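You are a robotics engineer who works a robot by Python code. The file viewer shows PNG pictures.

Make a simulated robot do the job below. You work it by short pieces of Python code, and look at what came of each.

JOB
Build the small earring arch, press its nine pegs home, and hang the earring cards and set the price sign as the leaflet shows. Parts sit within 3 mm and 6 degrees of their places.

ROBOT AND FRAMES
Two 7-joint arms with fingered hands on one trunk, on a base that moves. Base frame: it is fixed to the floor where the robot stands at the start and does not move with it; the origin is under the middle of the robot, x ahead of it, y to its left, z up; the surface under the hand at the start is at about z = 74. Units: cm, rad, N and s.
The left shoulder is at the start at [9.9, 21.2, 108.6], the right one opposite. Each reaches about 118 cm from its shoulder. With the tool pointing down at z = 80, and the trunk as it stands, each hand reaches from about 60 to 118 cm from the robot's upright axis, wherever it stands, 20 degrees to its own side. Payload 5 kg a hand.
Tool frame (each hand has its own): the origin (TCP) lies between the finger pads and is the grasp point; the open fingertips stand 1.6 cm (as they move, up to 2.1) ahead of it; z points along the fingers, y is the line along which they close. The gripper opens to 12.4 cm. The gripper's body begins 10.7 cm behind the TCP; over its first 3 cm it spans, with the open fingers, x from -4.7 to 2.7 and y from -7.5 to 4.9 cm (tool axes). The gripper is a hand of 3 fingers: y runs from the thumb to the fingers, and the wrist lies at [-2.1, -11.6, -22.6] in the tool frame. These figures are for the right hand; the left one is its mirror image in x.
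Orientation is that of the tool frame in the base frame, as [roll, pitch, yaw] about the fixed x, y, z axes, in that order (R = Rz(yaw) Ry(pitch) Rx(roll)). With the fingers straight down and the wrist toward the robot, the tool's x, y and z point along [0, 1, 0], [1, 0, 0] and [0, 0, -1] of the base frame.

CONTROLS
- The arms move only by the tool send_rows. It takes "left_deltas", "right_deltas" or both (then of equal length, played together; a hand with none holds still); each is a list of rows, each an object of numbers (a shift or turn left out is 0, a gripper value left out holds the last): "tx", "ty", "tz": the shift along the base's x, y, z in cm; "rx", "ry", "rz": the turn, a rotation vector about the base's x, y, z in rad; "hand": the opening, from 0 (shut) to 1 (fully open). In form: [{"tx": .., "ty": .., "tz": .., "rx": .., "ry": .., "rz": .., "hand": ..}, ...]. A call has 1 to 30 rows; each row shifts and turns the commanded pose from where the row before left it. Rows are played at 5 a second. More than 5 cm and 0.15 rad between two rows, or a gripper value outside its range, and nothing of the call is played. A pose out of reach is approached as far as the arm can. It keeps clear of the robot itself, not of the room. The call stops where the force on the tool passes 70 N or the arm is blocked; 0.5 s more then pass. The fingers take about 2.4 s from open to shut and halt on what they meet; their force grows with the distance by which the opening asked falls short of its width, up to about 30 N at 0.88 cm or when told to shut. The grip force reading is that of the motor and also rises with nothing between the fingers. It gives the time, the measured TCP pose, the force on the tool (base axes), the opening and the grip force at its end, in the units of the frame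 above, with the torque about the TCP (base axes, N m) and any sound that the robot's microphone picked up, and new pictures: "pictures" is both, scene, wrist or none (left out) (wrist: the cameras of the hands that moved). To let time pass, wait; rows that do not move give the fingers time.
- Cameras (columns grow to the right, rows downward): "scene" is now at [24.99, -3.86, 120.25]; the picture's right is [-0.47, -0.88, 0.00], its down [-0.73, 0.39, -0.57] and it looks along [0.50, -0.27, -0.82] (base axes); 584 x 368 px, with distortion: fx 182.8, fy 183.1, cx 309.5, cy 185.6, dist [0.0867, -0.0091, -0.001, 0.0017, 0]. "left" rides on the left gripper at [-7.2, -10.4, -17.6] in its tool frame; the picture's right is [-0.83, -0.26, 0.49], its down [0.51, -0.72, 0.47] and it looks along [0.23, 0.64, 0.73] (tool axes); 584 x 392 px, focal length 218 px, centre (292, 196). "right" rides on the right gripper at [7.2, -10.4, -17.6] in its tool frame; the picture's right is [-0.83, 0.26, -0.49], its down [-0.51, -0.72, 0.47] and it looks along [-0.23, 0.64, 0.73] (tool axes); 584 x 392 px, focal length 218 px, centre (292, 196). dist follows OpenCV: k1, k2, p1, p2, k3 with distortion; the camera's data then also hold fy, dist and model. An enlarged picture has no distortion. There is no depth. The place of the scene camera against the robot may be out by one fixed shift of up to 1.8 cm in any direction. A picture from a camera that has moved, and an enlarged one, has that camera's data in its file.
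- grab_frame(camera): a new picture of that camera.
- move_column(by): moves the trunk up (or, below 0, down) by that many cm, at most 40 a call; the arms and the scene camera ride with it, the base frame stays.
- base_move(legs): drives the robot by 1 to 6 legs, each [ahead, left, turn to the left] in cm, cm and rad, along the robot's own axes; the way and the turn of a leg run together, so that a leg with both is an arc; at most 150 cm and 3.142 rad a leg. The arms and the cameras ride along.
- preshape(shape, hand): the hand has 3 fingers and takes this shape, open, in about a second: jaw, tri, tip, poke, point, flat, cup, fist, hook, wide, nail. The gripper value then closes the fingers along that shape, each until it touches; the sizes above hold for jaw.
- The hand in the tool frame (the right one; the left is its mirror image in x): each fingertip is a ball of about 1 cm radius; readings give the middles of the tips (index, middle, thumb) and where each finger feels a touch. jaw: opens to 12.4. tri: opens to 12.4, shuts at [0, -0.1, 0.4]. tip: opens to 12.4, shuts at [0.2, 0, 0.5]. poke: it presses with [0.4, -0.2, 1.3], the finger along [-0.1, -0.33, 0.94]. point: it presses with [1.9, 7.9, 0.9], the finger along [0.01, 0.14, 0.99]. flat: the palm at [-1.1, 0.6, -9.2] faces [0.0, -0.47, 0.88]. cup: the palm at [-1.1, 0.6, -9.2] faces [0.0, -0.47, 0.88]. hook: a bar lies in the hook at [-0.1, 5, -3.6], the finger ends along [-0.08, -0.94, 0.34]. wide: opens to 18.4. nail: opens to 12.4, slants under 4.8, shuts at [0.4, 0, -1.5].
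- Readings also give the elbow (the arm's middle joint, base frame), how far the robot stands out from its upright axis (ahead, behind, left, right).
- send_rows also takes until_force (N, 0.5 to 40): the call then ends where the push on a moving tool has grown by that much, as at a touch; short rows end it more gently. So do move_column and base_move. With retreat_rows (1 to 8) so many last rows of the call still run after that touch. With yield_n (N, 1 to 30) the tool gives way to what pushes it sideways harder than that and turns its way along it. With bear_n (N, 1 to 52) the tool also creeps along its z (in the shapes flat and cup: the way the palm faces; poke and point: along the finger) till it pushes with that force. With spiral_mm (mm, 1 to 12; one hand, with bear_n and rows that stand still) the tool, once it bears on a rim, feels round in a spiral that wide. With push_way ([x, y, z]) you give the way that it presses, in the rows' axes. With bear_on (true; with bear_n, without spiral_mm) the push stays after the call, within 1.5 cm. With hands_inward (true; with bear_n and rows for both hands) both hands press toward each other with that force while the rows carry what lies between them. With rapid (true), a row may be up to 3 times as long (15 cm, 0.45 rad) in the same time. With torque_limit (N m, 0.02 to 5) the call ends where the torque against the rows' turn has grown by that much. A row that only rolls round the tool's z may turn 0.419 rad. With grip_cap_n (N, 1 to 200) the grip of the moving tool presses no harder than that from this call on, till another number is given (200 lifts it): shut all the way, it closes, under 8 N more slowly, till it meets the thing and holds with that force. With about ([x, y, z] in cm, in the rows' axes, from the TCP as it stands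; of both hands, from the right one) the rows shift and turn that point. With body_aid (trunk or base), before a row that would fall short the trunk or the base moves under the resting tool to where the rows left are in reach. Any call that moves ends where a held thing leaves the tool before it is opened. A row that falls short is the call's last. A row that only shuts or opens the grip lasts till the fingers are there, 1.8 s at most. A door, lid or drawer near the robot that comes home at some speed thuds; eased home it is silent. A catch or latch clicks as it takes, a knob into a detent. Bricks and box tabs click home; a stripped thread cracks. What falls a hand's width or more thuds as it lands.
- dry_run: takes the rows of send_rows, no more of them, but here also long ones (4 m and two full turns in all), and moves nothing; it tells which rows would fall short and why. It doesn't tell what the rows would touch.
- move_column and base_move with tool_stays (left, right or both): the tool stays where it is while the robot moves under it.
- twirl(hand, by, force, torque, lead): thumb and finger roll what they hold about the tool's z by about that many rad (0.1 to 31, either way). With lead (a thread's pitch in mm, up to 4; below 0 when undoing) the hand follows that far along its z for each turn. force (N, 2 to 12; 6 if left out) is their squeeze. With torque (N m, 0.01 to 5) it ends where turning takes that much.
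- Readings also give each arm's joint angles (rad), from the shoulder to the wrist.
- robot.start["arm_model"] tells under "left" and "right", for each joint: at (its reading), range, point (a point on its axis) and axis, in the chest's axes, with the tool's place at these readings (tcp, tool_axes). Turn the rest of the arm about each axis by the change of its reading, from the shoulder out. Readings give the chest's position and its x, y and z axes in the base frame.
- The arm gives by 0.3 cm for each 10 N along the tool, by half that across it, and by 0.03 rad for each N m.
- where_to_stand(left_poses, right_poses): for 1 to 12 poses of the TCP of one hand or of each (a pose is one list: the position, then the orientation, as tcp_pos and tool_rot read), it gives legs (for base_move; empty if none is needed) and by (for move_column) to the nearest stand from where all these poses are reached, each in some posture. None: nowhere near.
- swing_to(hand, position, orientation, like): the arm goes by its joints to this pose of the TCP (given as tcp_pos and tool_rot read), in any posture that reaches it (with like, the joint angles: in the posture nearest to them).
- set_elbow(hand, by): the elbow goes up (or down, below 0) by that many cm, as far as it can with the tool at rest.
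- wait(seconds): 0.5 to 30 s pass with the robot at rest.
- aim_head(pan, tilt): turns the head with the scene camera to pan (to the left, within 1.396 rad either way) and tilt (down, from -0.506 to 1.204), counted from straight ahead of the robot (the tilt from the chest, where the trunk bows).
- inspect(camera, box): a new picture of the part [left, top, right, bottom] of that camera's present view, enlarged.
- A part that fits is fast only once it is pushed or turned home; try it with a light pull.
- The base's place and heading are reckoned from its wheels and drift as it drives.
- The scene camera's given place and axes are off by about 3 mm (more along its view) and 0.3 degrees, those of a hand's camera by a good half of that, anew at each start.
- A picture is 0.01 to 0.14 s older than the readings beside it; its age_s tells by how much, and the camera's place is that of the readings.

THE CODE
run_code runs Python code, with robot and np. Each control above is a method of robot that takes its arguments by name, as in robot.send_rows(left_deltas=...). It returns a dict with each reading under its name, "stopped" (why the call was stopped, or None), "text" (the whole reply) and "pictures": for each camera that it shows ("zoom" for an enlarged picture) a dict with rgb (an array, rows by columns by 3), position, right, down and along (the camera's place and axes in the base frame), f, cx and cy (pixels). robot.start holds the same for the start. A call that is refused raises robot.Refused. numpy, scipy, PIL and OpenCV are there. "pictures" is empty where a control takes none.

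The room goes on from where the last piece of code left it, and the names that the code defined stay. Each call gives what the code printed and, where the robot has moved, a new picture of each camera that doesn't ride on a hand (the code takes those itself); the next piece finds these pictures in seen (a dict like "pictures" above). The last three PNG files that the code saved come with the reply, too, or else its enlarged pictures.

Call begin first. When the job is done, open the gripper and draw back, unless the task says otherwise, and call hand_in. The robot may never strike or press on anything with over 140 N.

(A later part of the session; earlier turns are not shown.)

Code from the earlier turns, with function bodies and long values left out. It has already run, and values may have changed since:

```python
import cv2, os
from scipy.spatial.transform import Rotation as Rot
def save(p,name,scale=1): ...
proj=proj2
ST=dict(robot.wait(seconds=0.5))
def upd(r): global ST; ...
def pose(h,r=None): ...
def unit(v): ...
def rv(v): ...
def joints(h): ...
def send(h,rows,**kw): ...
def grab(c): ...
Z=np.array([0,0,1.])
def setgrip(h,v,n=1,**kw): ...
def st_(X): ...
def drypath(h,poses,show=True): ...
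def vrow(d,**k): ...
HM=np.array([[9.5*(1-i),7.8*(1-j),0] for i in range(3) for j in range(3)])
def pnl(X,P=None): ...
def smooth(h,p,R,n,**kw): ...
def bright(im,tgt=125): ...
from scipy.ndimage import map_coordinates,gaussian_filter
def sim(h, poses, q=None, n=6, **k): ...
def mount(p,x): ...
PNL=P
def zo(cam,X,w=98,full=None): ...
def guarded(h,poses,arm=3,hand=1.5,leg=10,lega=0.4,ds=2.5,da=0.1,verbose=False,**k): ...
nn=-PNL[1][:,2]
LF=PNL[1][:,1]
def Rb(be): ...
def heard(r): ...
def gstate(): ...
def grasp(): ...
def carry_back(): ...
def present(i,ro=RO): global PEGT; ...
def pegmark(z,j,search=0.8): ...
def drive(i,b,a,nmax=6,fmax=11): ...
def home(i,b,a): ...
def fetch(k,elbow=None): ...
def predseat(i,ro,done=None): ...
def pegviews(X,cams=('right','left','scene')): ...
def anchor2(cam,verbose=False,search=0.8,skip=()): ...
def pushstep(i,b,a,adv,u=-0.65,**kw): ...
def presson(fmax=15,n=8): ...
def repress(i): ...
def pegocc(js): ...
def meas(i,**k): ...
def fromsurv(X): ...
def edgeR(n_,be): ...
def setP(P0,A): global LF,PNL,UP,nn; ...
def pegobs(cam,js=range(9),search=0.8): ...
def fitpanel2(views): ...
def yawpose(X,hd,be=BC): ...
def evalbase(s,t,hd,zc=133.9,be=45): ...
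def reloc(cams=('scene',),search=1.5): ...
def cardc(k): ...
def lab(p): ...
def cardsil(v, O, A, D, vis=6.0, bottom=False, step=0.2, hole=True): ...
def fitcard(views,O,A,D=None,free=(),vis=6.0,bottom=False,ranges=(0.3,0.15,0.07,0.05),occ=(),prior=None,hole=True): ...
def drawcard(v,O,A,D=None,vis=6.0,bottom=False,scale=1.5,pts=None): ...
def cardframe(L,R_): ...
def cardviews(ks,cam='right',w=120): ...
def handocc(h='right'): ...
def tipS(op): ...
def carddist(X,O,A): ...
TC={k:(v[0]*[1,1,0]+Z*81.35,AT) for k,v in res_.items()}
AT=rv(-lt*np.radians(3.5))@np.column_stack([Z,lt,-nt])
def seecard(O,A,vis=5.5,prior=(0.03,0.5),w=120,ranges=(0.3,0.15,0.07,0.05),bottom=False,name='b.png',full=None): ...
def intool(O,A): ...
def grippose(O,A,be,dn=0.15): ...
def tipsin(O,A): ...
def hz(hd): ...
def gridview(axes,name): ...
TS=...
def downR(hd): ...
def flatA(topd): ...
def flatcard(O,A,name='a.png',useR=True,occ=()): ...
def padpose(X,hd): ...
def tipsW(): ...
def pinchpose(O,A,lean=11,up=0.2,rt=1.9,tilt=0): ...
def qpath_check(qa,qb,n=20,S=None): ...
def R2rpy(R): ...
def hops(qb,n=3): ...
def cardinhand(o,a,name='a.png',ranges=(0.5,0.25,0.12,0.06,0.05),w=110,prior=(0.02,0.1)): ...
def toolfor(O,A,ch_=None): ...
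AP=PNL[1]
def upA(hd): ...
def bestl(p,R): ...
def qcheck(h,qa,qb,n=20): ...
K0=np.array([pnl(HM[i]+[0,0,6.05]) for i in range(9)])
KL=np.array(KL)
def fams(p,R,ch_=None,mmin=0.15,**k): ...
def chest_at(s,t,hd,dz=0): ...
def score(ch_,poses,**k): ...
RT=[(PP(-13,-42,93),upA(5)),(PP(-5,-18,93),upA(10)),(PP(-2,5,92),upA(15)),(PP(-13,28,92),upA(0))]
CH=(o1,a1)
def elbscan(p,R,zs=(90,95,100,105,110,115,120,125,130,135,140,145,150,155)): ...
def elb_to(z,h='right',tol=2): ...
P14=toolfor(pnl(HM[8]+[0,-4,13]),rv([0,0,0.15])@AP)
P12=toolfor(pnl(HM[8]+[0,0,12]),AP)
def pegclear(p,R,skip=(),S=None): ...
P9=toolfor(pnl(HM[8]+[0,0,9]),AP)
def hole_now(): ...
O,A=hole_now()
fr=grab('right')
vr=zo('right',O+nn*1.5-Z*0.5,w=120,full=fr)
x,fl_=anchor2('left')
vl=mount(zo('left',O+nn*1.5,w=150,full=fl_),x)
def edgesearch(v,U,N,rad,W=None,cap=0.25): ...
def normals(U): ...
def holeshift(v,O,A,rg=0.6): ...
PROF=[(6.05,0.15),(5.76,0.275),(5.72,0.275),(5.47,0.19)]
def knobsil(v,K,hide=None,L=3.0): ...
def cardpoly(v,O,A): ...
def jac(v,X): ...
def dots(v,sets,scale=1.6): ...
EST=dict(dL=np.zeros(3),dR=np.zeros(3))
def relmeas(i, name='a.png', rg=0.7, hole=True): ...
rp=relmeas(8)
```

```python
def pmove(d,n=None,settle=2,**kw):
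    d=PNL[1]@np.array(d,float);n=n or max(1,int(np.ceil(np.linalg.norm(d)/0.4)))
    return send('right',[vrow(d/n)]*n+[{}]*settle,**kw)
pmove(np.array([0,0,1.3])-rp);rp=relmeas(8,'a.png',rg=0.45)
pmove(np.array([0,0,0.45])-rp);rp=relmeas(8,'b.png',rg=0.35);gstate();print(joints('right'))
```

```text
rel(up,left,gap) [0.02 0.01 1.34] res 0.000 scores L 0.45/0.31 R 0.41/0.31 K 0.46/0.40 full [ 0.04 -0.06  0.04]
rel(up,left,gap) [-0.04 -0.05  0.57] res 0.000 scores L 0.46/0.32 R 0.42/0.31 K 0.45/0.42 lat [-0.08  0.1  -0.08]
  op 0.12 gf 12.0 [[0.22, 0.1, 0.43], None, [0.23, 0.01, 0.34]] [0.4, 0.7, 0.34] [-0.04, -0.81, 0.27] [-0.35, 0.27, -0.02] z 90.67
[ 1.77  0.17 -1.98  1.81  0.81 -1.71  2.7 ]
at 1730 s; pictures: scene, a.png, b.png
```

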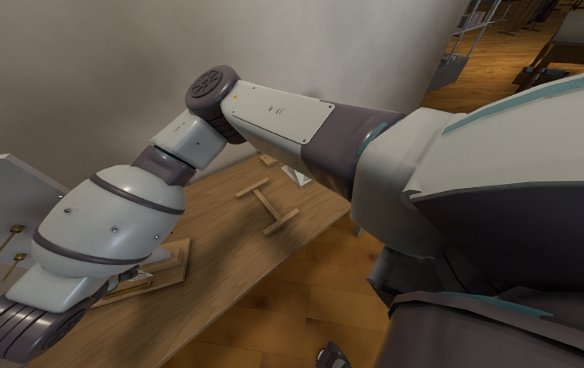

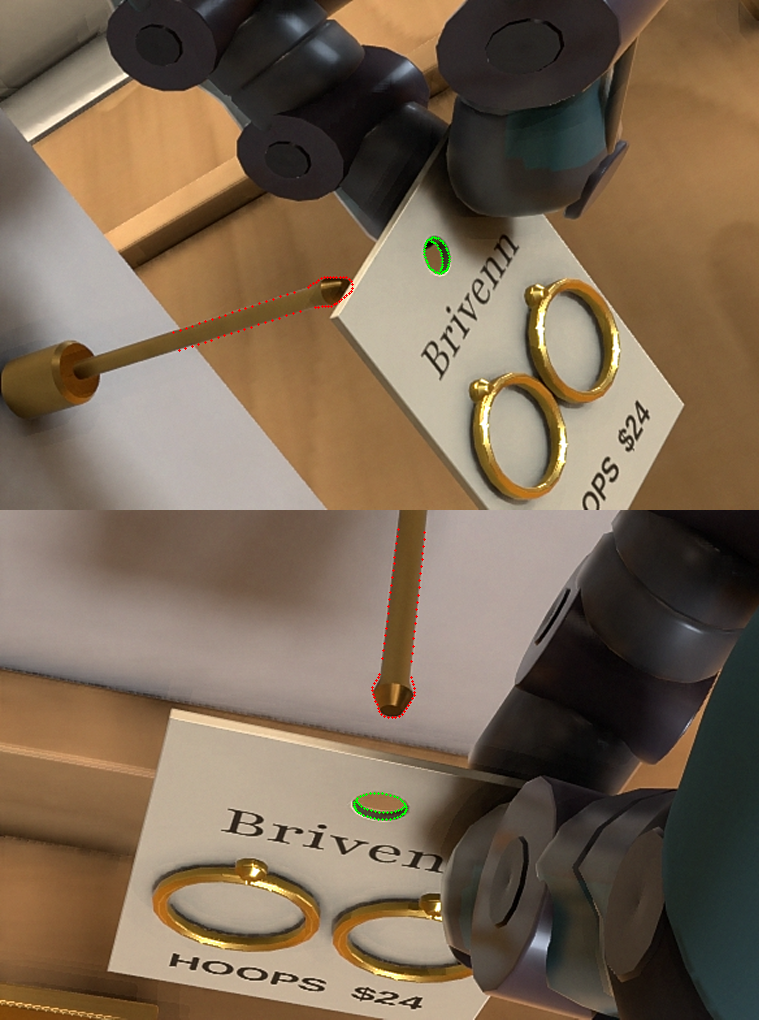

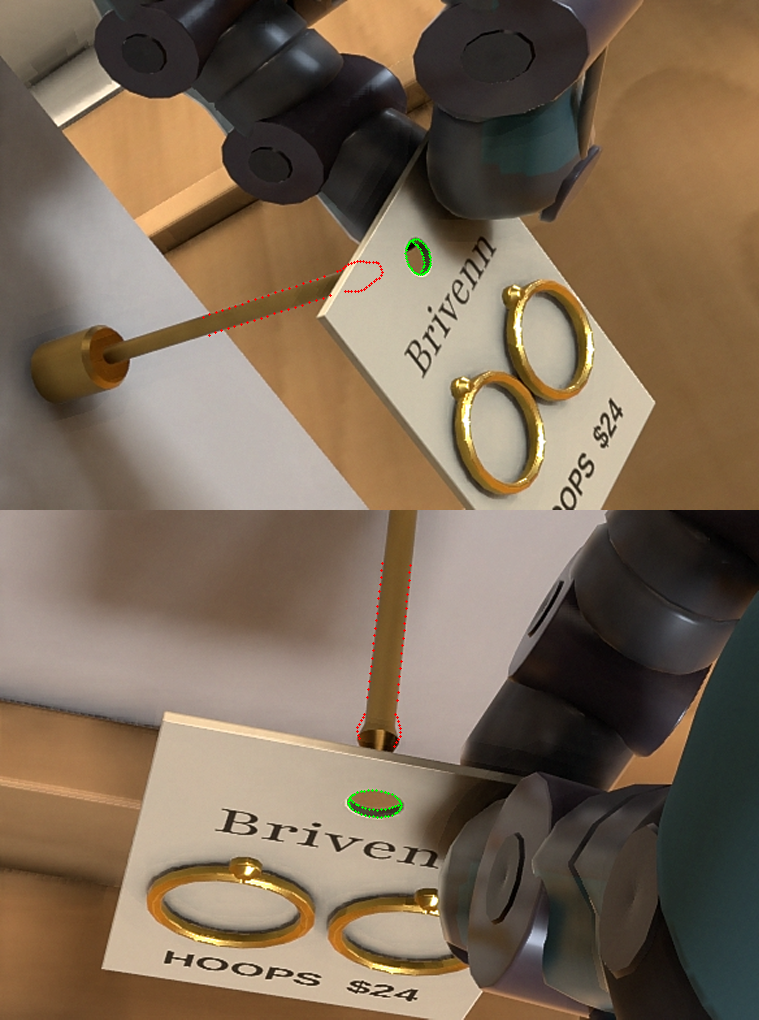

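```python
pmove(np.array([0,0,0.0])-rp,n=3);rp=relmeas(8,'a.png',rg=0.3);gstate()
```

```text
rel(up,left,gap) [-0.02 -0.06 -0.16] res 0.000 scores L 0.45/0.35 R 0.43/0.36 K 0.48/0.48 lat [0.07 0.03 0.01]
  op 0.12 gf 12.4 [[0.2, 0.07, 0.41], None, [0.24, 0.01, 0.41]] [0.4, 0.7, 0.34] [-0.04, -0.81, 0.27] [0.32, -0.36, 0.14] z 90.7
at 1732 s; pictures: scene, a.png
```

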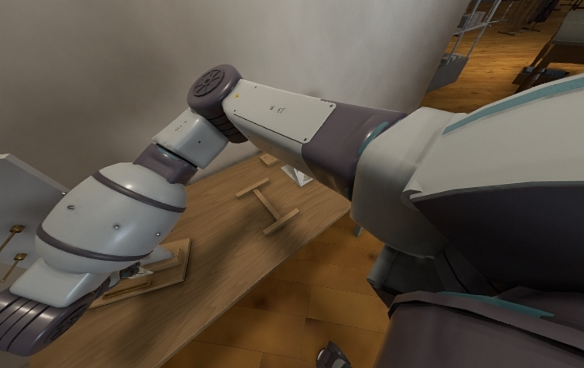

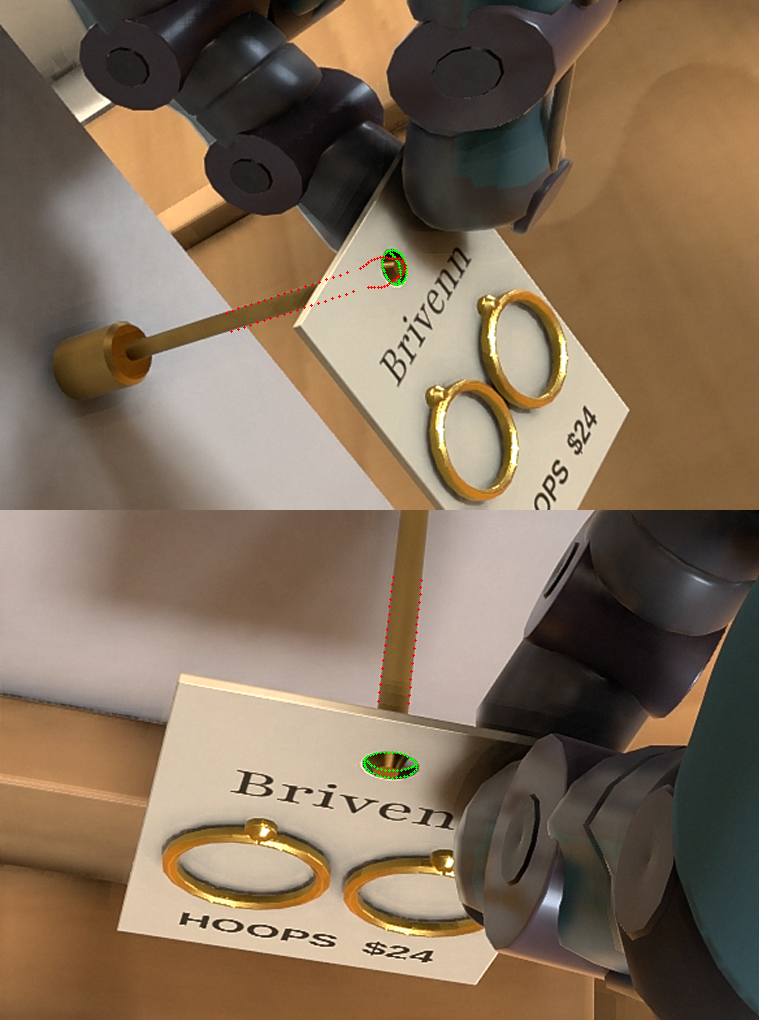

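```python
r=pmove([0.01,0.04,-0.8],n=6,until_force=3);gstate()
rp=relmeas(8,'a.png',rg=0.3)
```

```text
op 0.01 gf 12.3 [[0.36, 0.27, 0.43], None, [0.24, 0.09, 0.37]] [0.5, 0.8, 0.5] [0.1, -0.7, 0.27] [0.31, 0.58, 0.19] z 90.54
rel(up,left,gap) [-0.14  0.04 -0.99] res 0.000 scores L 0.40/0.30 R 0.34/0.30 K 0.46/0.45 lat [-0.03 -0.05  0.01]
at 1733 s; pictures: scene, a.png
```

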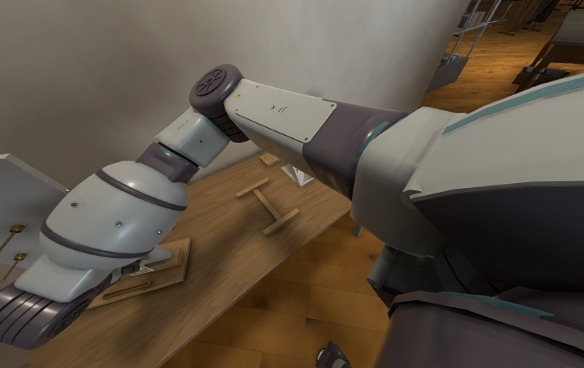

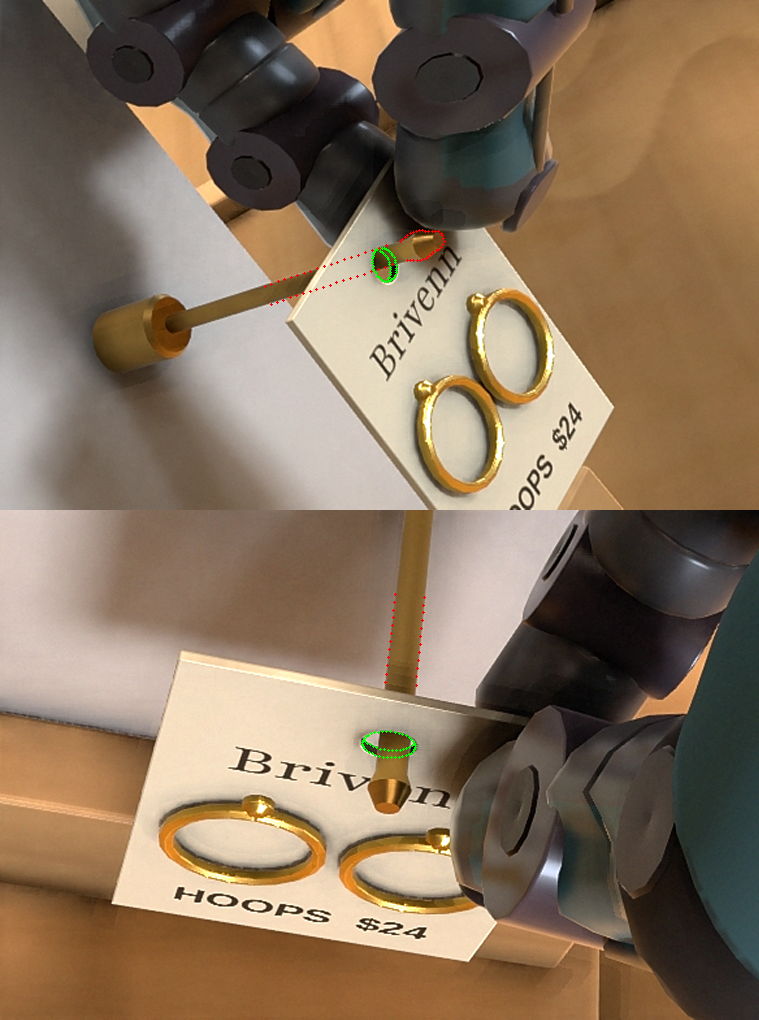

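```python
def tiltin(dw,deg,n=6,d2=(0,0),**kw):
    O,A=hole_now();pp,RR=pose('right');d=PNL[1]@np.array([d2[0],d2[1],dw])/n;w=-LF*np.radians(deg)/n
    return send('right',[vrow(d,rx=w[0],ry=w[1],rz=w[2])]*n+[{},{}],about=(O-pp).tolist(),**kw)
r=tiltin(-0.55,11,n=6,d2=(0.1,-0.03),until_force=2.5);gstate();rp=relmeas(8,'a.png',rg=0.35);print(joints('right'))
r=tiltin(-2.2-rp[2],7,n=5,d2=(-0.03-rp[0],-rp[1]),until_force=2.5);gstate();rp=relmeas(8,'b.png',rg=0.35);print(joints('right'))
pp,RR=pose('right');print(pegclear(pp+EST['dL'],RR))
```

```text
op 0.01 gf 12.0 [[0.33, 0.21, 0.37], None, [0.25, 0.13, 0.44]] [0.5, 0.8, 0.5] [0.1, -0.7, 0.27] [0.03, -0.02, -0.18] z 90.71
rel(up,left,gap) [ 0.1   0.02 -1.56] res 0.000 scores L 0.40/0.31 R 0.37/0.28 K 0.37/0.37 lat [-0.12 -0.18  0.04]
[ 1.78  0.11 -2.06  1.78  0.72 -1.81  2.74]
  op 0.01 gf 11.9 [[0.32, 0.24, 0.4], None, [0.22, 0.07, 0.4]] [0.5, 0.8, 0.5] [0.1, -0.7, 0.27] [-0.16, 0.28, 0.22] z 90.56
code316:8: RuntimeWarning: invalid value encountered in divide
  g=np.sqrt(g);return (np.sqrt(np.minimum(g,cap))*W).sum(1)/W.sum()
rel(up,left,gap) [-0.26 -0.34 -2.43] res 0.000 scores L 0.37/0.30 R 0.34/0.28 K nan/nan lat [-0.07 -0.07 -0.  ]
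[ 1.77  0.07 -2.1   1.76  0.65 -1.89  2.77]
(1.06, 1.42)
at 1737 s; pictures: scene, a.png, b.png
```

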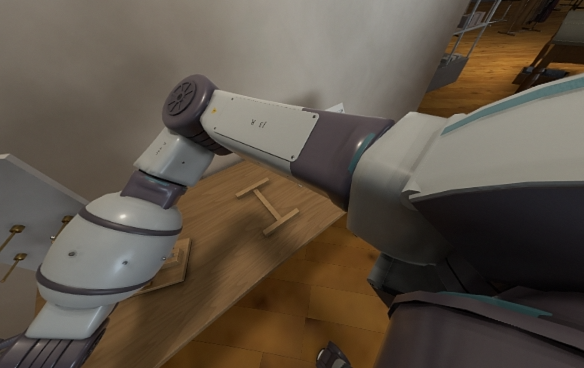

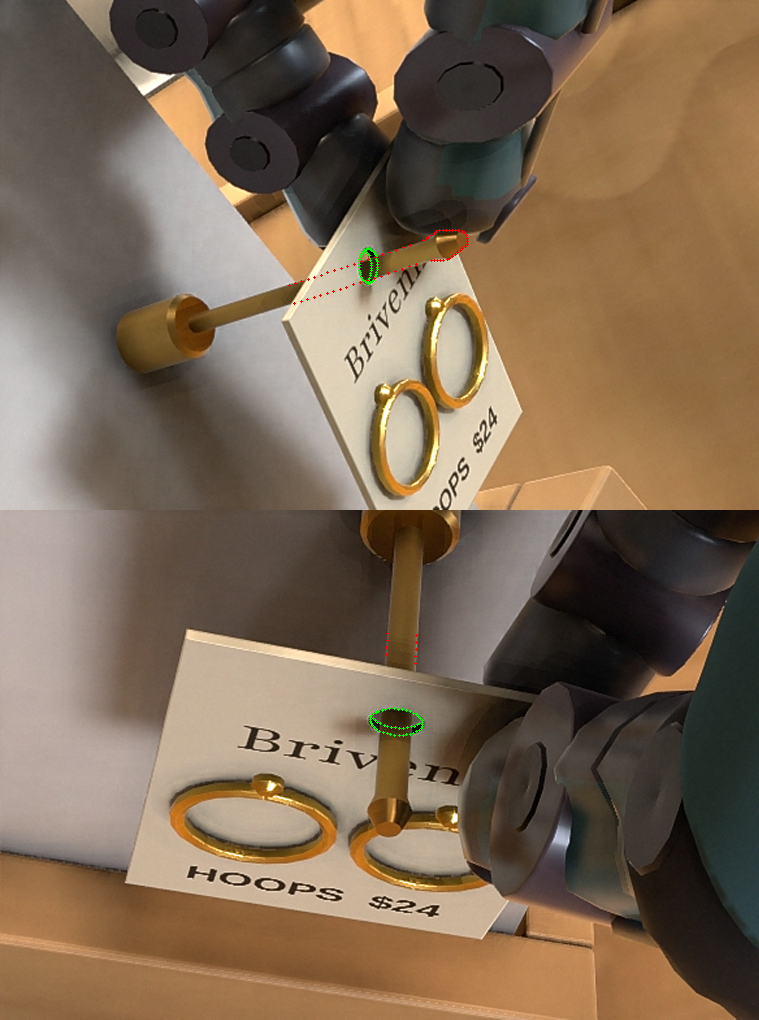

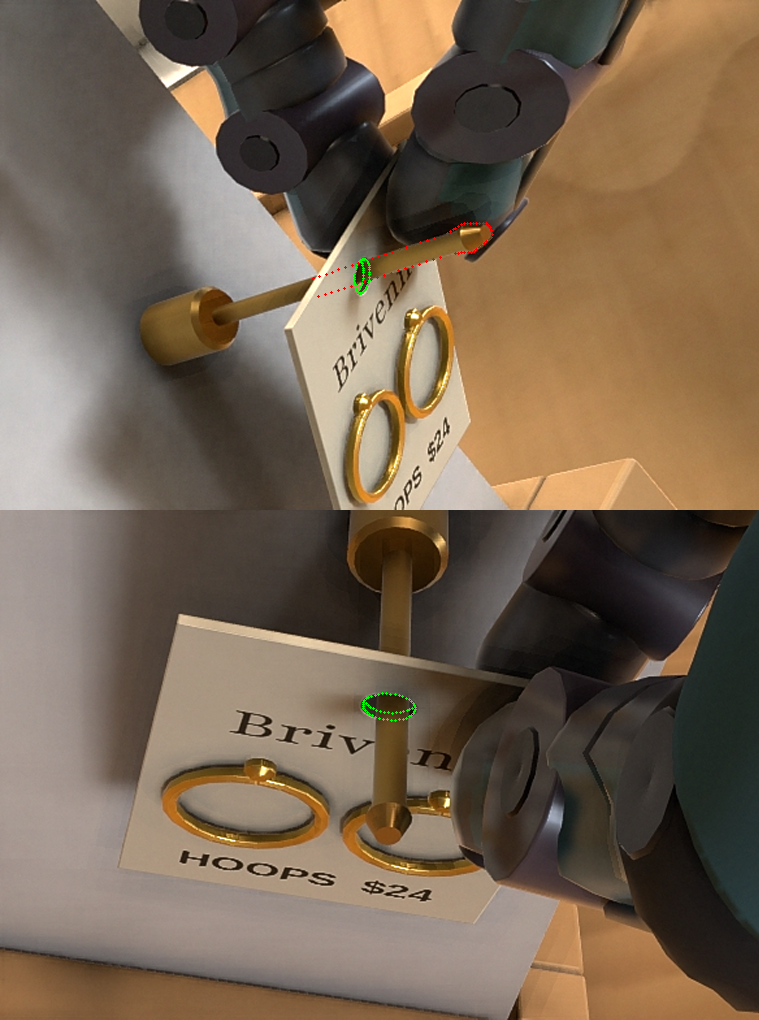

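```python
def relmeas(i,name='a.png',rg=0.7,thr=False):
    O,A=hole_now();fr=grab('right');x,fl_=anchor2('left')
    OL=O+EST['dL'];vl=mount(zo('left',(OL*2+KL[i])/3,w=98,full=fl_),x)
    KR=K0[i]+EST['dR'];vr=zo('right',(O+KR)/2,w=98,full=fr);g0=(KL[i]-OL)@nn
    shl,sl,sl2,Ul=holeshift(vl,OL,A,rg);shr,sr,sr2,Ur=holeshift(vr,O,A,0.25)
    if g0<-0.7: Uk,Nk,kn,n_=knobsil(vr,KR,None,L=max(0.9,-g0-0.3))
    else: Uk,Nk,kn,n_=knobsil(vr,KR,cardpoly(vr,O,A)+shr.astype(np.float32),L=3.8)
    k=vr['f']/((KR-vr['position'])@vr['along']);full_=kn.sum()>=24
    shk,sk,sk2=edgesearch(vr,Uk,Nk,int(rg*k),W=np.where(kn,1.5,0.7))
    if not full_: shk=n_*(shk@n_)
    Jl,Jr=jac(vl,OL),jac(vr,O);Jk=jac(vr,KR)
    rows=[];rhs=[];kl=np.linalg.norm(Jl,2);kr=np.linalg.norm(Jr,2)
    rows.append(Jl/kl);rhs.append((Jl@(OL-KL[i])+shl)/kl)
    b=Jr@(O-KR)+shr-Jr@np.linalg.pinv(Jk)@shk
    if full_: rows.append(Jr/kr);rhs.append(b/kr)
    else: rows.append((n_@Jr)[None]/kr);rhs.append([n_@b/kr])
    M=np.vstack(rows);y=np.concatenate(rhs);r=np.linalg.lstsq(M,y,rcond=None)[0];res=np.abs(M@r-y).max()
    EST['dL']=KL[i]+r-O;EST['dR']=O+np.linalg.pinv(Jr)@shr-r-K0[i];EST['views']=(vl,vr);EST['q']=(res,sl,sr,sk)
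    a=dots(vl,[(Ul+shl,(0,255,0)),(knobsil(vl,KL[i])[0],(255,0,0))],1.0);b=dots(vr,[(Ur+shr,(0,255,0)),(Uk+shk,(255,0,0))],1.0)
    EST['im']=np.hstack([a,b])
    if name: save(EST['im'],name)
    rp=PNL[1].T@r
    print('rel(up,left,gap)',rp.round(2),'res %.3f'%res,'L %.2f/%.2f R %.2f/%.2f K %.2f/%.2f'%(sl,sl2,sr,sr2,sk,sk2),'full' if full_ else 'lat',(np.linalg.pinv(Jr)@shr).round(2))
    return rp
rp=relmeas(8,'a.png',rg=0.6)
r=pmove(np.array([-0.08,0,-2.67])-rp,n=3,until_force=2.5);gstate();rp=relmeas(8,'b.png',rg=0.3)
```

```text
rel(up,left,gap) [-0.08  0.   -2.19] res 0.011 L 0.37/0.31 R 0.33/0.27 K 0.42/0.37 full [-0.07 -0.07 -0.01]
  op 0.01 gf 11.9 [[0.28, 0.2, 0.45], None, [0.15, 0.08, 0.43]] [0.5, 0.8, 0.5] [0.1, -0.7, 0.27] [0.38, 0.53, 0.13] z 90.64
rel(up,left,gap) [-0.1   0.   -2.62] res 0.003 L 0.37/0.32 R 0.34/0.26 K 0.39/0.35 full [-0.16 -0.08 -0.07]
at 1738 s; pictures: scene, a.png, b.png
```

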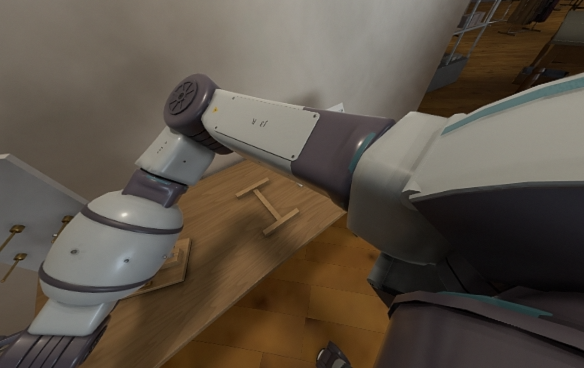

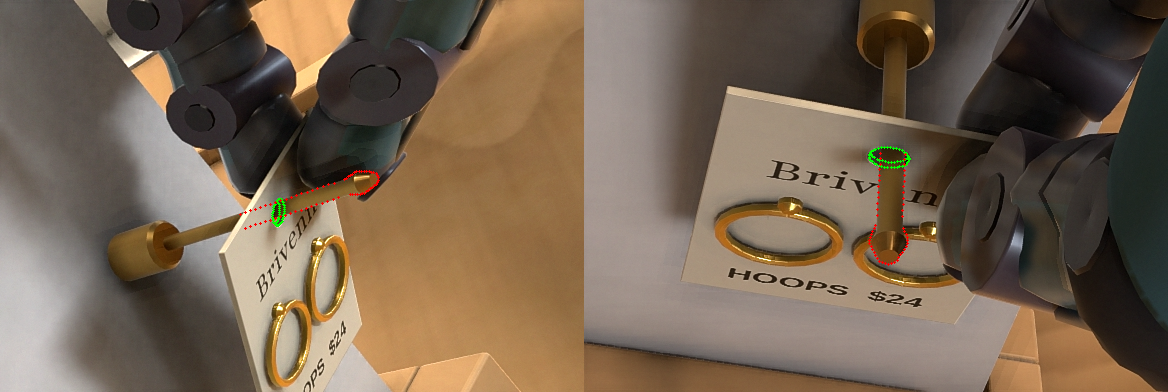

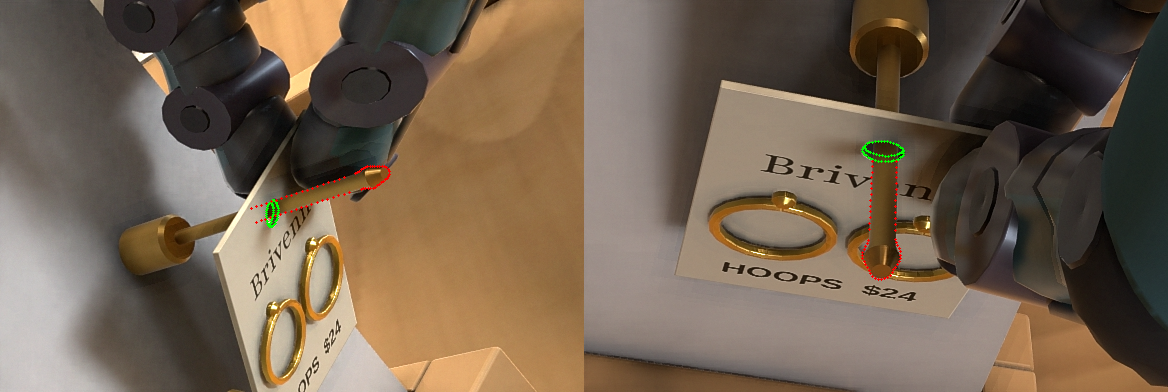

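```python
r=send('right',[{'hand':0.1},{},{}]);gstate();upd(robot.wait(seconds=2));print(heard(r))
def hung(i,w=3.38,name='a.png',useR=True,A0=None,ranges=(0.4,0.2,0.1,0.05),vis=7.3):
    x,fl_=anchor2('left');O=pnl(HM[i]+[-0.135,0,w])+(KL[i]-K0[i]);lf=unit(LF*[1,1,0]);A=A0 if A0 is not None else np.column_stack([Z,lf,np.cross(Z,lf)])
    vl=mount(zo('left',O-Z*2.4,w=98,full=fl_),x)
    best=None
    for yw in (0,-0.15,0.15):
        o=fitcard([vl],O,rv([0,0,yw])@A,vis=vis,bottom=True,ranges=ranges,prior=(0.02,0.05))
        if best is None or o[4]>best[4]: best=o
    O,A,D,e,ni=best;rp=PNL[1].T@(O-KL[i]);ang=np.degrees(Rot.from_matrix(PNL[1].T@A).as_rotvec())
    print('card',i,'up %.2f left %.2f w %.2f'%(rp[0],rp[1],rp[2]+6.05),'yaw %.1f pitch %.1f roll %.1f'%tuple(ang),round(e,4),ni)
    if name: save(drawcard(vl,O,A,vis=vis,bottom=True,scale=1.6),name)
    return O,A,vl
O,A,vl=hung(8)
vr=zo('right',O-Z*1.5,w=110);save(bright(vr['rgb']),'b.png',1.6)
```

```text
op 1.31 gf 0.1 None [0.26, 1.61, 0.5] [0.06, -1.65, 0.35] [0.05, 0.02, 0.18] z 90.64
[]
card 8 up -0.23 left -0.19 w 3.46 yaw -0.4 pitch 0.8 roll -0.5 0.0012 122
at 1742 s; pictures: scene, a.png, b.png
```

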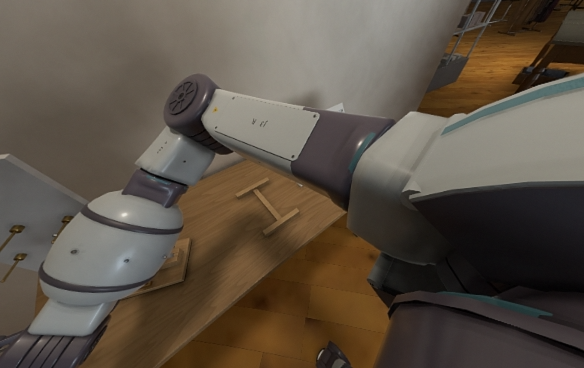

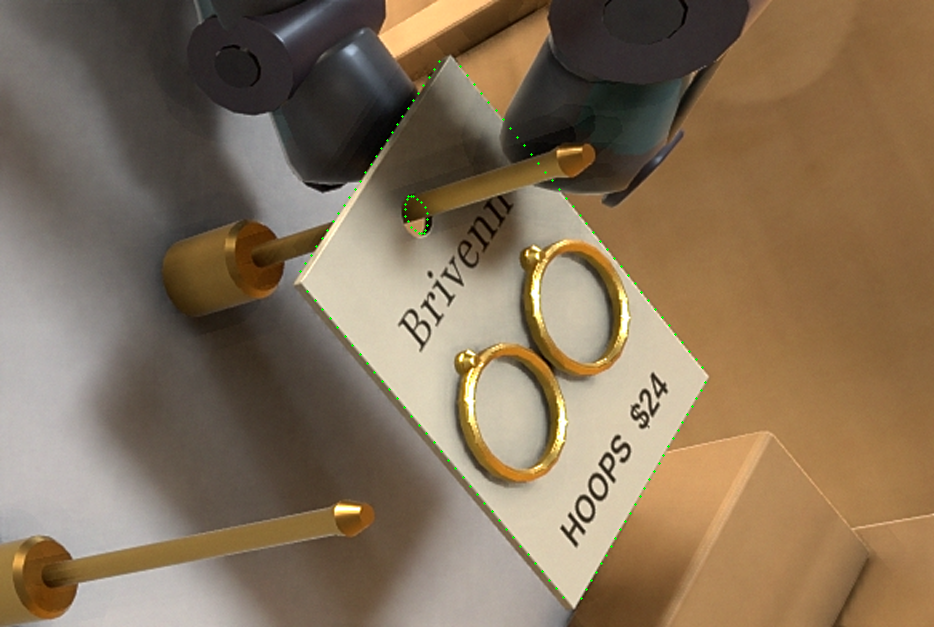

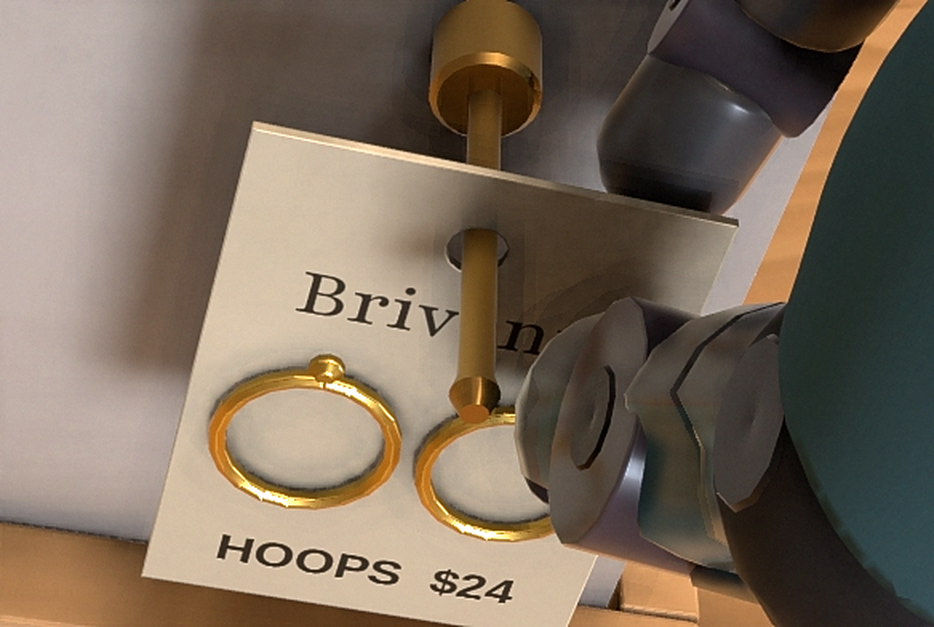

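```python
def onrod(O,vl,i):
    d=unit(O-vl['position']);T=KL[i]+PNL[1]@[-0.135,0,0];M=PNL[1][:,:2].T
    t=-((M@d)@(M@(O-T)))/((M@d)@(M@d));X=O+d*t;return PNL[1].T@(X-KL[i])+[0,0,6.05]
def wright(i,w0,A):
    # distance of the hanging card from the panel, from the right camera: knob, collar-free, in one picture
    KR=K0[i]+EST['dR'];O=KR+PNL[1]@[-0.135,0,w0-6.05];vr=zo('right',(O+KR)/2,w=98)
    Uk,Nk,kn,n_=knobsil(vr,KR,None,L=1.8);k=vr['f']/((KR-vr['position'])@vr['along'])
    shk,sk,sk2=edgesearch(vr,Uk,Nk,int(0.5*k),W=np.where(kn,1.5,0.7));dK=np.linalg.pinv(jac(vr,KR))@shk;O=O+dK
    shr,sr,sr2,Ur=holeshift(vr,O,A,0.3);j=jac(vr,O)@(-nn)
    return w0+(shr@j)/(j@j),dots(vr,[(Ur+shr,(0,255,0)),(Uk+shk,(255,0,0))],1.5)
print(onrod(O,vl,8));w_,im=wright(8,3.5,A);print(w_);save(im,'a.png')
```

```text
[-0.12 -0.01  3.59]
3.4642793046872264
at 1742 s; pictures: a.png
```

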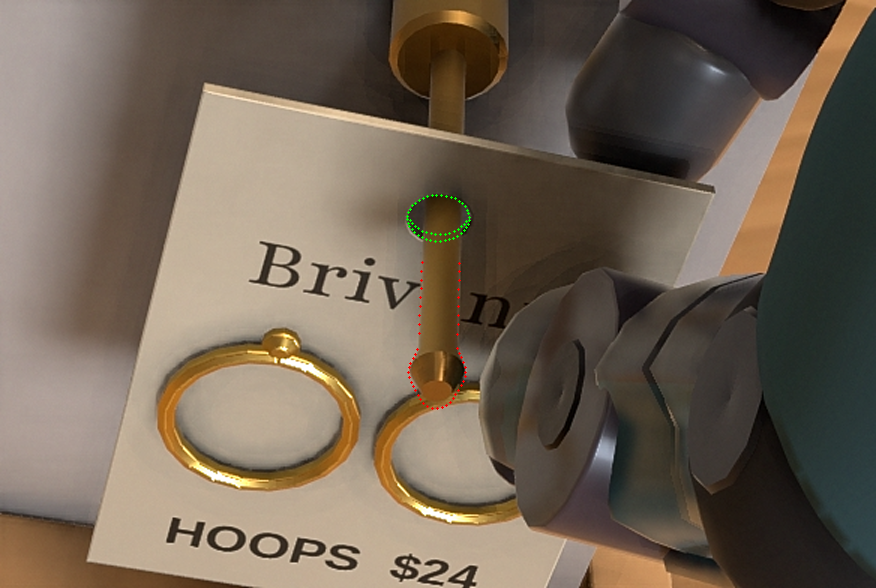

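```python
r=send('right',[{'hand':0.0},{},{}],grip_cap_n=12);gstate()
rp=relmeas(8,'a.png',rg=0.35)
r=pmove(np.array([-0.1,0,-2.8])-rp,n=2,until_force=2.5);gstate();rp=relmeas(8,'a.png',rg=0.3)
r=send('right',[{'hand':0.1},{},{}]);gstate();upd(robot.wait(seconds=2))
O,A,vl=hung(8,name='b.png');print(onrod(O,vl,8))
```

```text
op 0.0 gf 12.0 [[0.2, 0.16, 0.38], None, [0.19, 0.01, 0.4]] [0.46, 0.79, 0.51] [0.06, -0.66, 0.26] [0.14, 0.23, -0.1] z 90.64
rel(up,left,gap) [-0.07 -0.02 -2.46] res 0.009 L 0.36/0.30 R 0.33/0.26 K 0.41/0.39 full [-0.24 -0.07 -0.14]
  op 0.0 gf 12.3 [[0.29, 0.17, 0.42], None, [0.12, -0.12, 0.47]] [0.25, 0.82, 0.52] [-0.06, -0.82, 0.34] [-0.14, 0.01, 0.26] z 90.5
rel(up,left,gap) [-0.11 -0.01 -2.8 ] res 0.001 L 0.36/0.31 R 0.33/0.27 K 0.40/0.36 full [-0.03  0.   -0.03]
  op 1.24 gf 0.1 None [0.24, 1.63, 0.57] [0.0, -1.67, 0.31] [0.0, -0.2, 0.02] z 90.5
card 8 up -0.26 left -0.27 w 3.23 yaw 3.6 pitch -0.3 roll -0.7 0.0028 121
[-0.11 -0.01  3.41]
at 1748 s; pictures: scene, a.png, b.png
```

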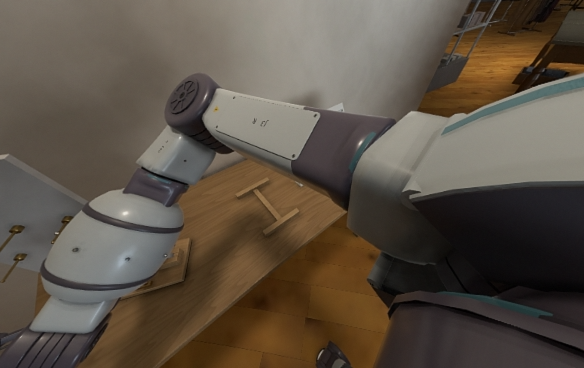

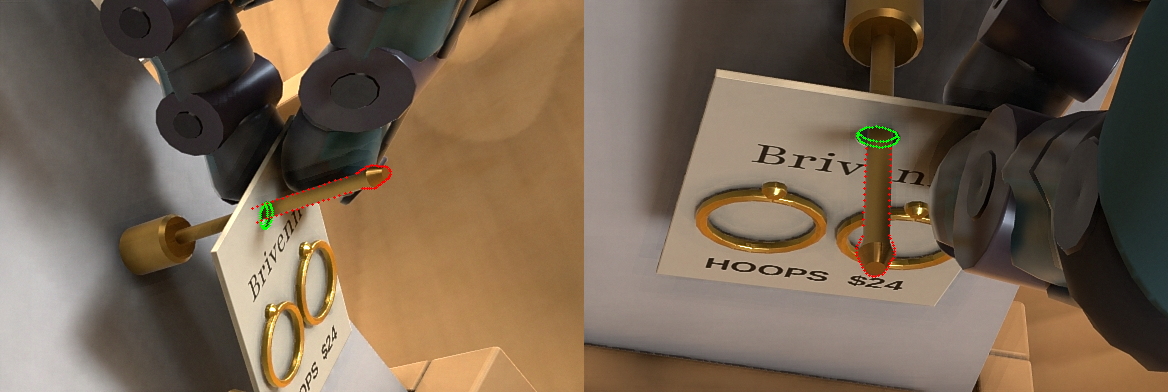

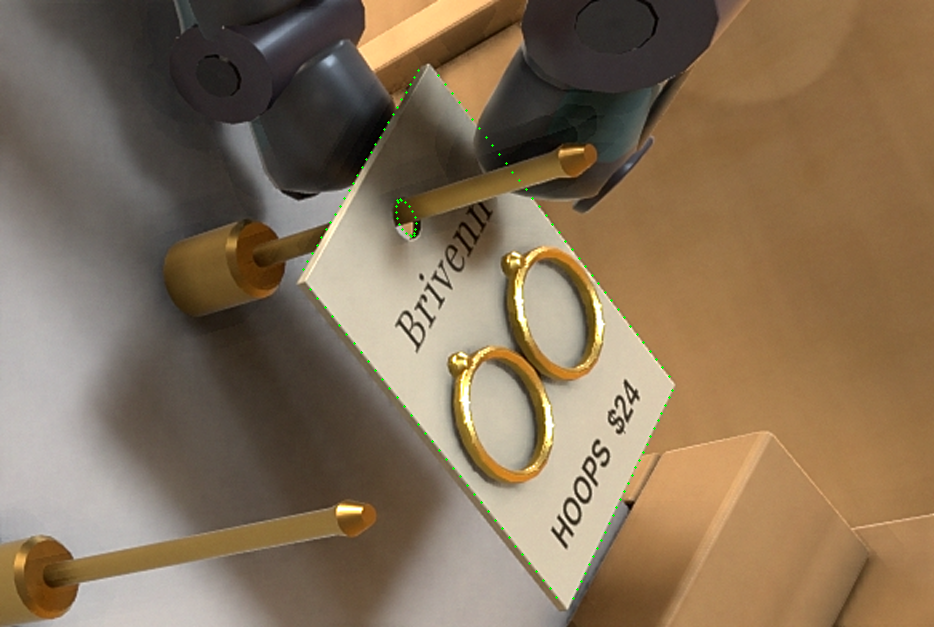

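```python
def yawof(A): return float(np.degrees(Rot.from_matrix(PNL[1].T@A).as_rotvec())[0])
tot=0
for k in range(6):
    st=0.3 if k==0 else 0.1
    pmove([0,0,st],n=2);tot+=st;upd(robot.wait(seconds=0.6))
    O,A,vl=hung(8,name='b.png',A0=A);print(tot,onrod(O,vl,8))
    if yawof(A)<1.8: break
```

```text
card 8 up -0.27 left -0.28 w 3.22 yaw 3.6 pitch -0.2 roll -0.7 0.0014 128
0.3 [-0.11 -0.01  3.41]
card 8 up -0.27 left -0.28 w 3.22 yaw 3.6 pitch -0.2 roll -0.7 0.0032 127
0.4 [-0.11 -0.01  3.41]
card 8 up -0.28 left -0.31 w 3.20 yaw 3.6 pitch -0.2 roll -0.8 0.0036 127
0.5 [-0.11 -0.01  3.41]
card 8 up -0.26 left -0.26 w 3.24 yaw 2.5 pitch 0.2 roll -0.7 0.0012 129
0.6 [-0.11 -0.01  3.42]
card 8 up -0.26 left -0.25 w 3.25 yaw 0.2 pitch -0.1 roll -0.6 0.0011 125
0.7 [-0.11 -0.01  3.42]
at 1756 s; pictures: scene, b.png
```

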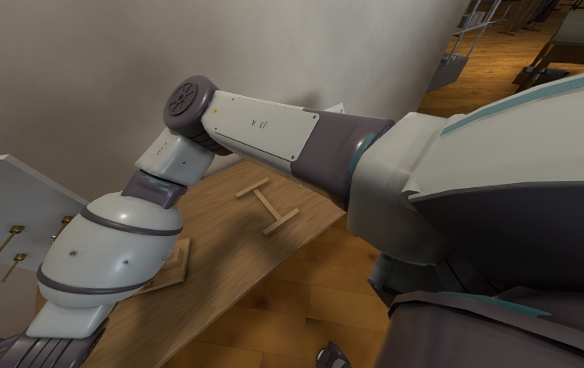

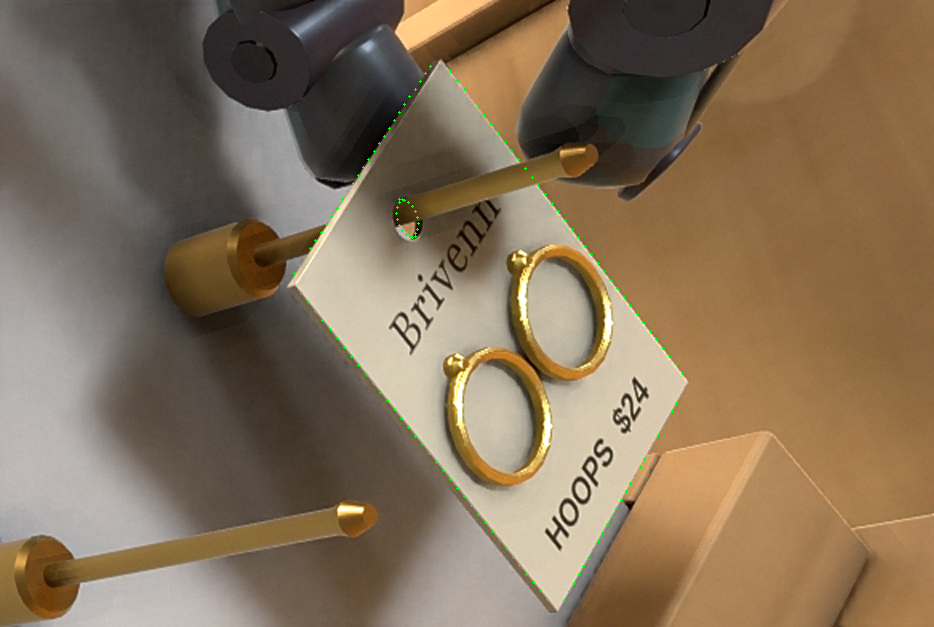

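```python
pmove([0,0,-0.5],n=2,settle=1)
def retreat(i,lat=-0.55):
    pp,RR=pose('right');up=PNL[1]@np.array([3.1,lat,0])
    R2=rv(LF*np.radians(12))@RR
    ps=[(pp+up,RR),(pp+up-nn*2.2,rv(LF*np.radians(6))@RR),(pp+up-nn*8.5,R2)]
    print([pegclear(p+EST['dL'],R) for p,R in ps],sim('right',ps,pegs=False))
    if not drypath('right',ps): raise RuntimeError('dry')
    smooth('right',*ps[0],6);smooth('right',*ps[1],4);smooth('right',*ps[2],5);print(joints('right'))
retreat(8)
O,A,vl=hung(8,name='b.png');print(onrod(O,vl,8))
```

```text
[(1.78, 1.08), (2.11, 2.84), (3.91, 8.61)] {'arm': 9.9, 'hand': 1.0, 'mg': 0.1, 'err': 0.0, 'q': array([ 1.76,  0.09, -1.95,  1.87,  0.79, -1.91,  2.77])}
every row is in reach
[ 1.75  0.09 -1.95  1.87  0.79 -1.91  2.77]
card 8 up -0.27 left -0.28 w 3.23 yaw 1.5 pitch 0.1 roll -0.7 0.0009 131
[-0.11 -0.01  3.42]
at 1760 s; pictures: scene, b.png
```

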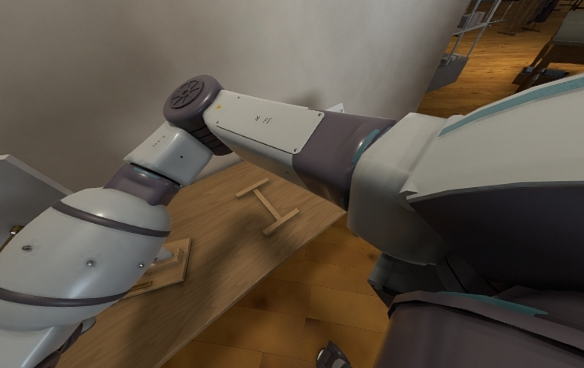

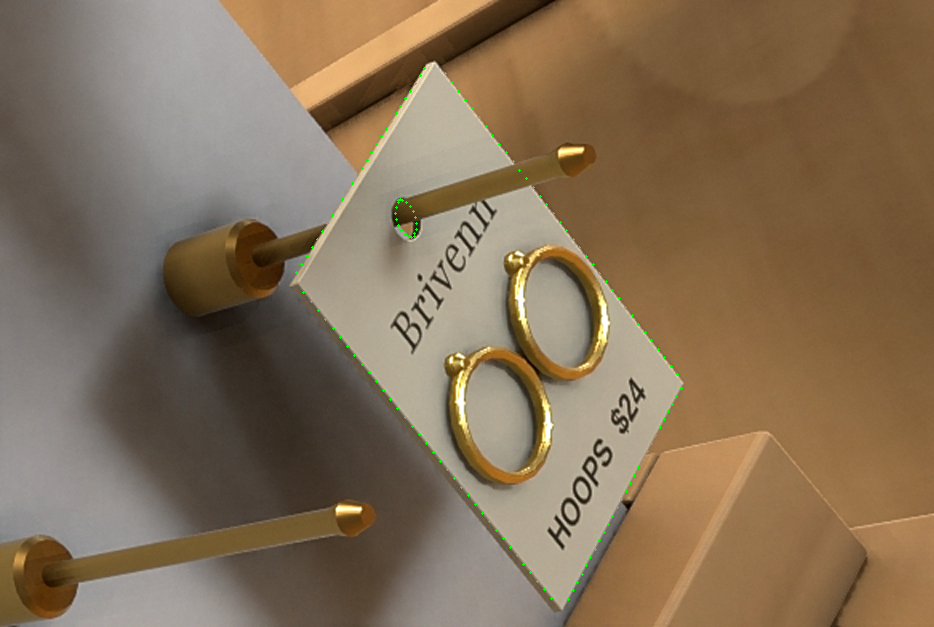

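```python
HUNG={8:'cream'}
BK=unit([0.17,0.98,0.1]);PT=np.array([0.2,0.0,0.42])
def nomch(lean=11):
    O=np.zeros(3);A=upA(0);p,R=pinchpose(O,A,lean=lean);return R.T@(O-p),R.T@A
CH0=nomch();print(CH0[0],CH0[1][:,0],CH0[1][:,2])
def to_tray(k,verbose=False):
    ps=[toolfor(pnl(HM[8]+[2,-6,14]),rv([0,0,0.2])@AP,CH0),toolfor(*RT[3],CH0)]
    guarded('right',ps,arm=4,hand=1.5,leg=12,lega=0.4,verbose=verbose)
    guarded('right',[toolfor(*RT[2],CH0)],arm=4,hand=2,leg=14,lega=0.4,verbose=verbose);elb_to(106,tol=3)
    p,R=pinchpose(*TC[k])
    guarded('right',[toolfor(*RT[1],CH0),(p+Z*9,R)],arm=4,hand=2,leg=14,lega=0.4,verbose=verbose)
    setgrip('right',0.14,n=0);smooth('right',p+Z*4,R,5);upd(robot.wait(seconds=0.5));print(joints('right'))
def traycard(k,O=None,name='a.png',ranges=(0.5,0.25,0.12,0.06,0.05),zh=81.2):
    O=TC[k][0] if O is None else O;pp,RR=pose('right');full=grab('right');v=zo('right',O-Z*1.5,w=110,full=full)
    O,A,D,e,ni=fitcard([v],O,AT,vis=5.3,occ=handocc(),prior=(0.03,1.0),ranges=ranges)
    d=unit(O-v['position']);O2=O+d*(zh-O[2])/d[2]
    if name: save(drawcard(v,O,A,vis=5.3,scale=1.6),name)
    print(k,st_(O).round(2),st_(O2).round(2),'rot',np.degrees(Rot.from_matrix(AT.T@A).as_rotvec()).round(1),round(e,4),ni)
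    return (O+O2)/2,A
to_tray('p0',verbose=True)
O,A=traycard('p0');print(tipsin(O,AT).round(2))
```

```text
[ 1.99 -0.37  0.98] [ 0.2   0.06 -0.98] [-0.17 -0.98 -0.1 ]
   [ 1.8   0.23 -1.99  2.08  0.74 -1.75  2.64] (14.1, 5.3) pred 10.9
   [ 1.84  0.43 -2.07  2.2   0.63 -1.6   2.52] (17.5, 8.7) pred 15.4
   [ 1.91  0.64 -2.17  2.27  0.51 -1.42  2.4 ] (21.1, 14.1) pred 18.6
   [ 1.92  1.   -2.16  2.24  0.41 -1.09  2.03] (28.7, 18.8) pred 23.1
   [ 1.89  1.25 -2.1   2.1   0.53 -0.75  1.59] (27.3, 18.9) pred 27.0
elbow [-1.33, -56.88, 106.84] [ 0.47  0.97 -0.34  2.1   0.62 -1.14  0.89]
   [ 0.14  1.21 -0.08  2.09  0.76 -0.91  0.9 ] (24.6, 10.8) pred 23.5
   [-0.33  1.23  0.4   2.01  0.95 -0.79  0.71] (25.8, 8.5) pred 25.6
   [-0.5   1.09  0.64  1.92  1.09 -0.74  0.45] (23.4, 10.1) pred 23.7
   [-0.57  1.01  0.76  1.76  1.26 -0.69  0.2 ] (22.4, 11.1) pred 22.5
[-0.52  1.    0.65  1.7   1.26 -0.61  0.15]
p0 [ -9.39 -39.31  81.18] [ -9.4  -39.31  81.2 ] rot [-0.1 -0.4  0.1] 0.0032 75
[[ 4.46 -2.42 -2.21]
 [ 4.28 -1.97  1.52]]
at 1783 s; pictures: scene, a.png
```

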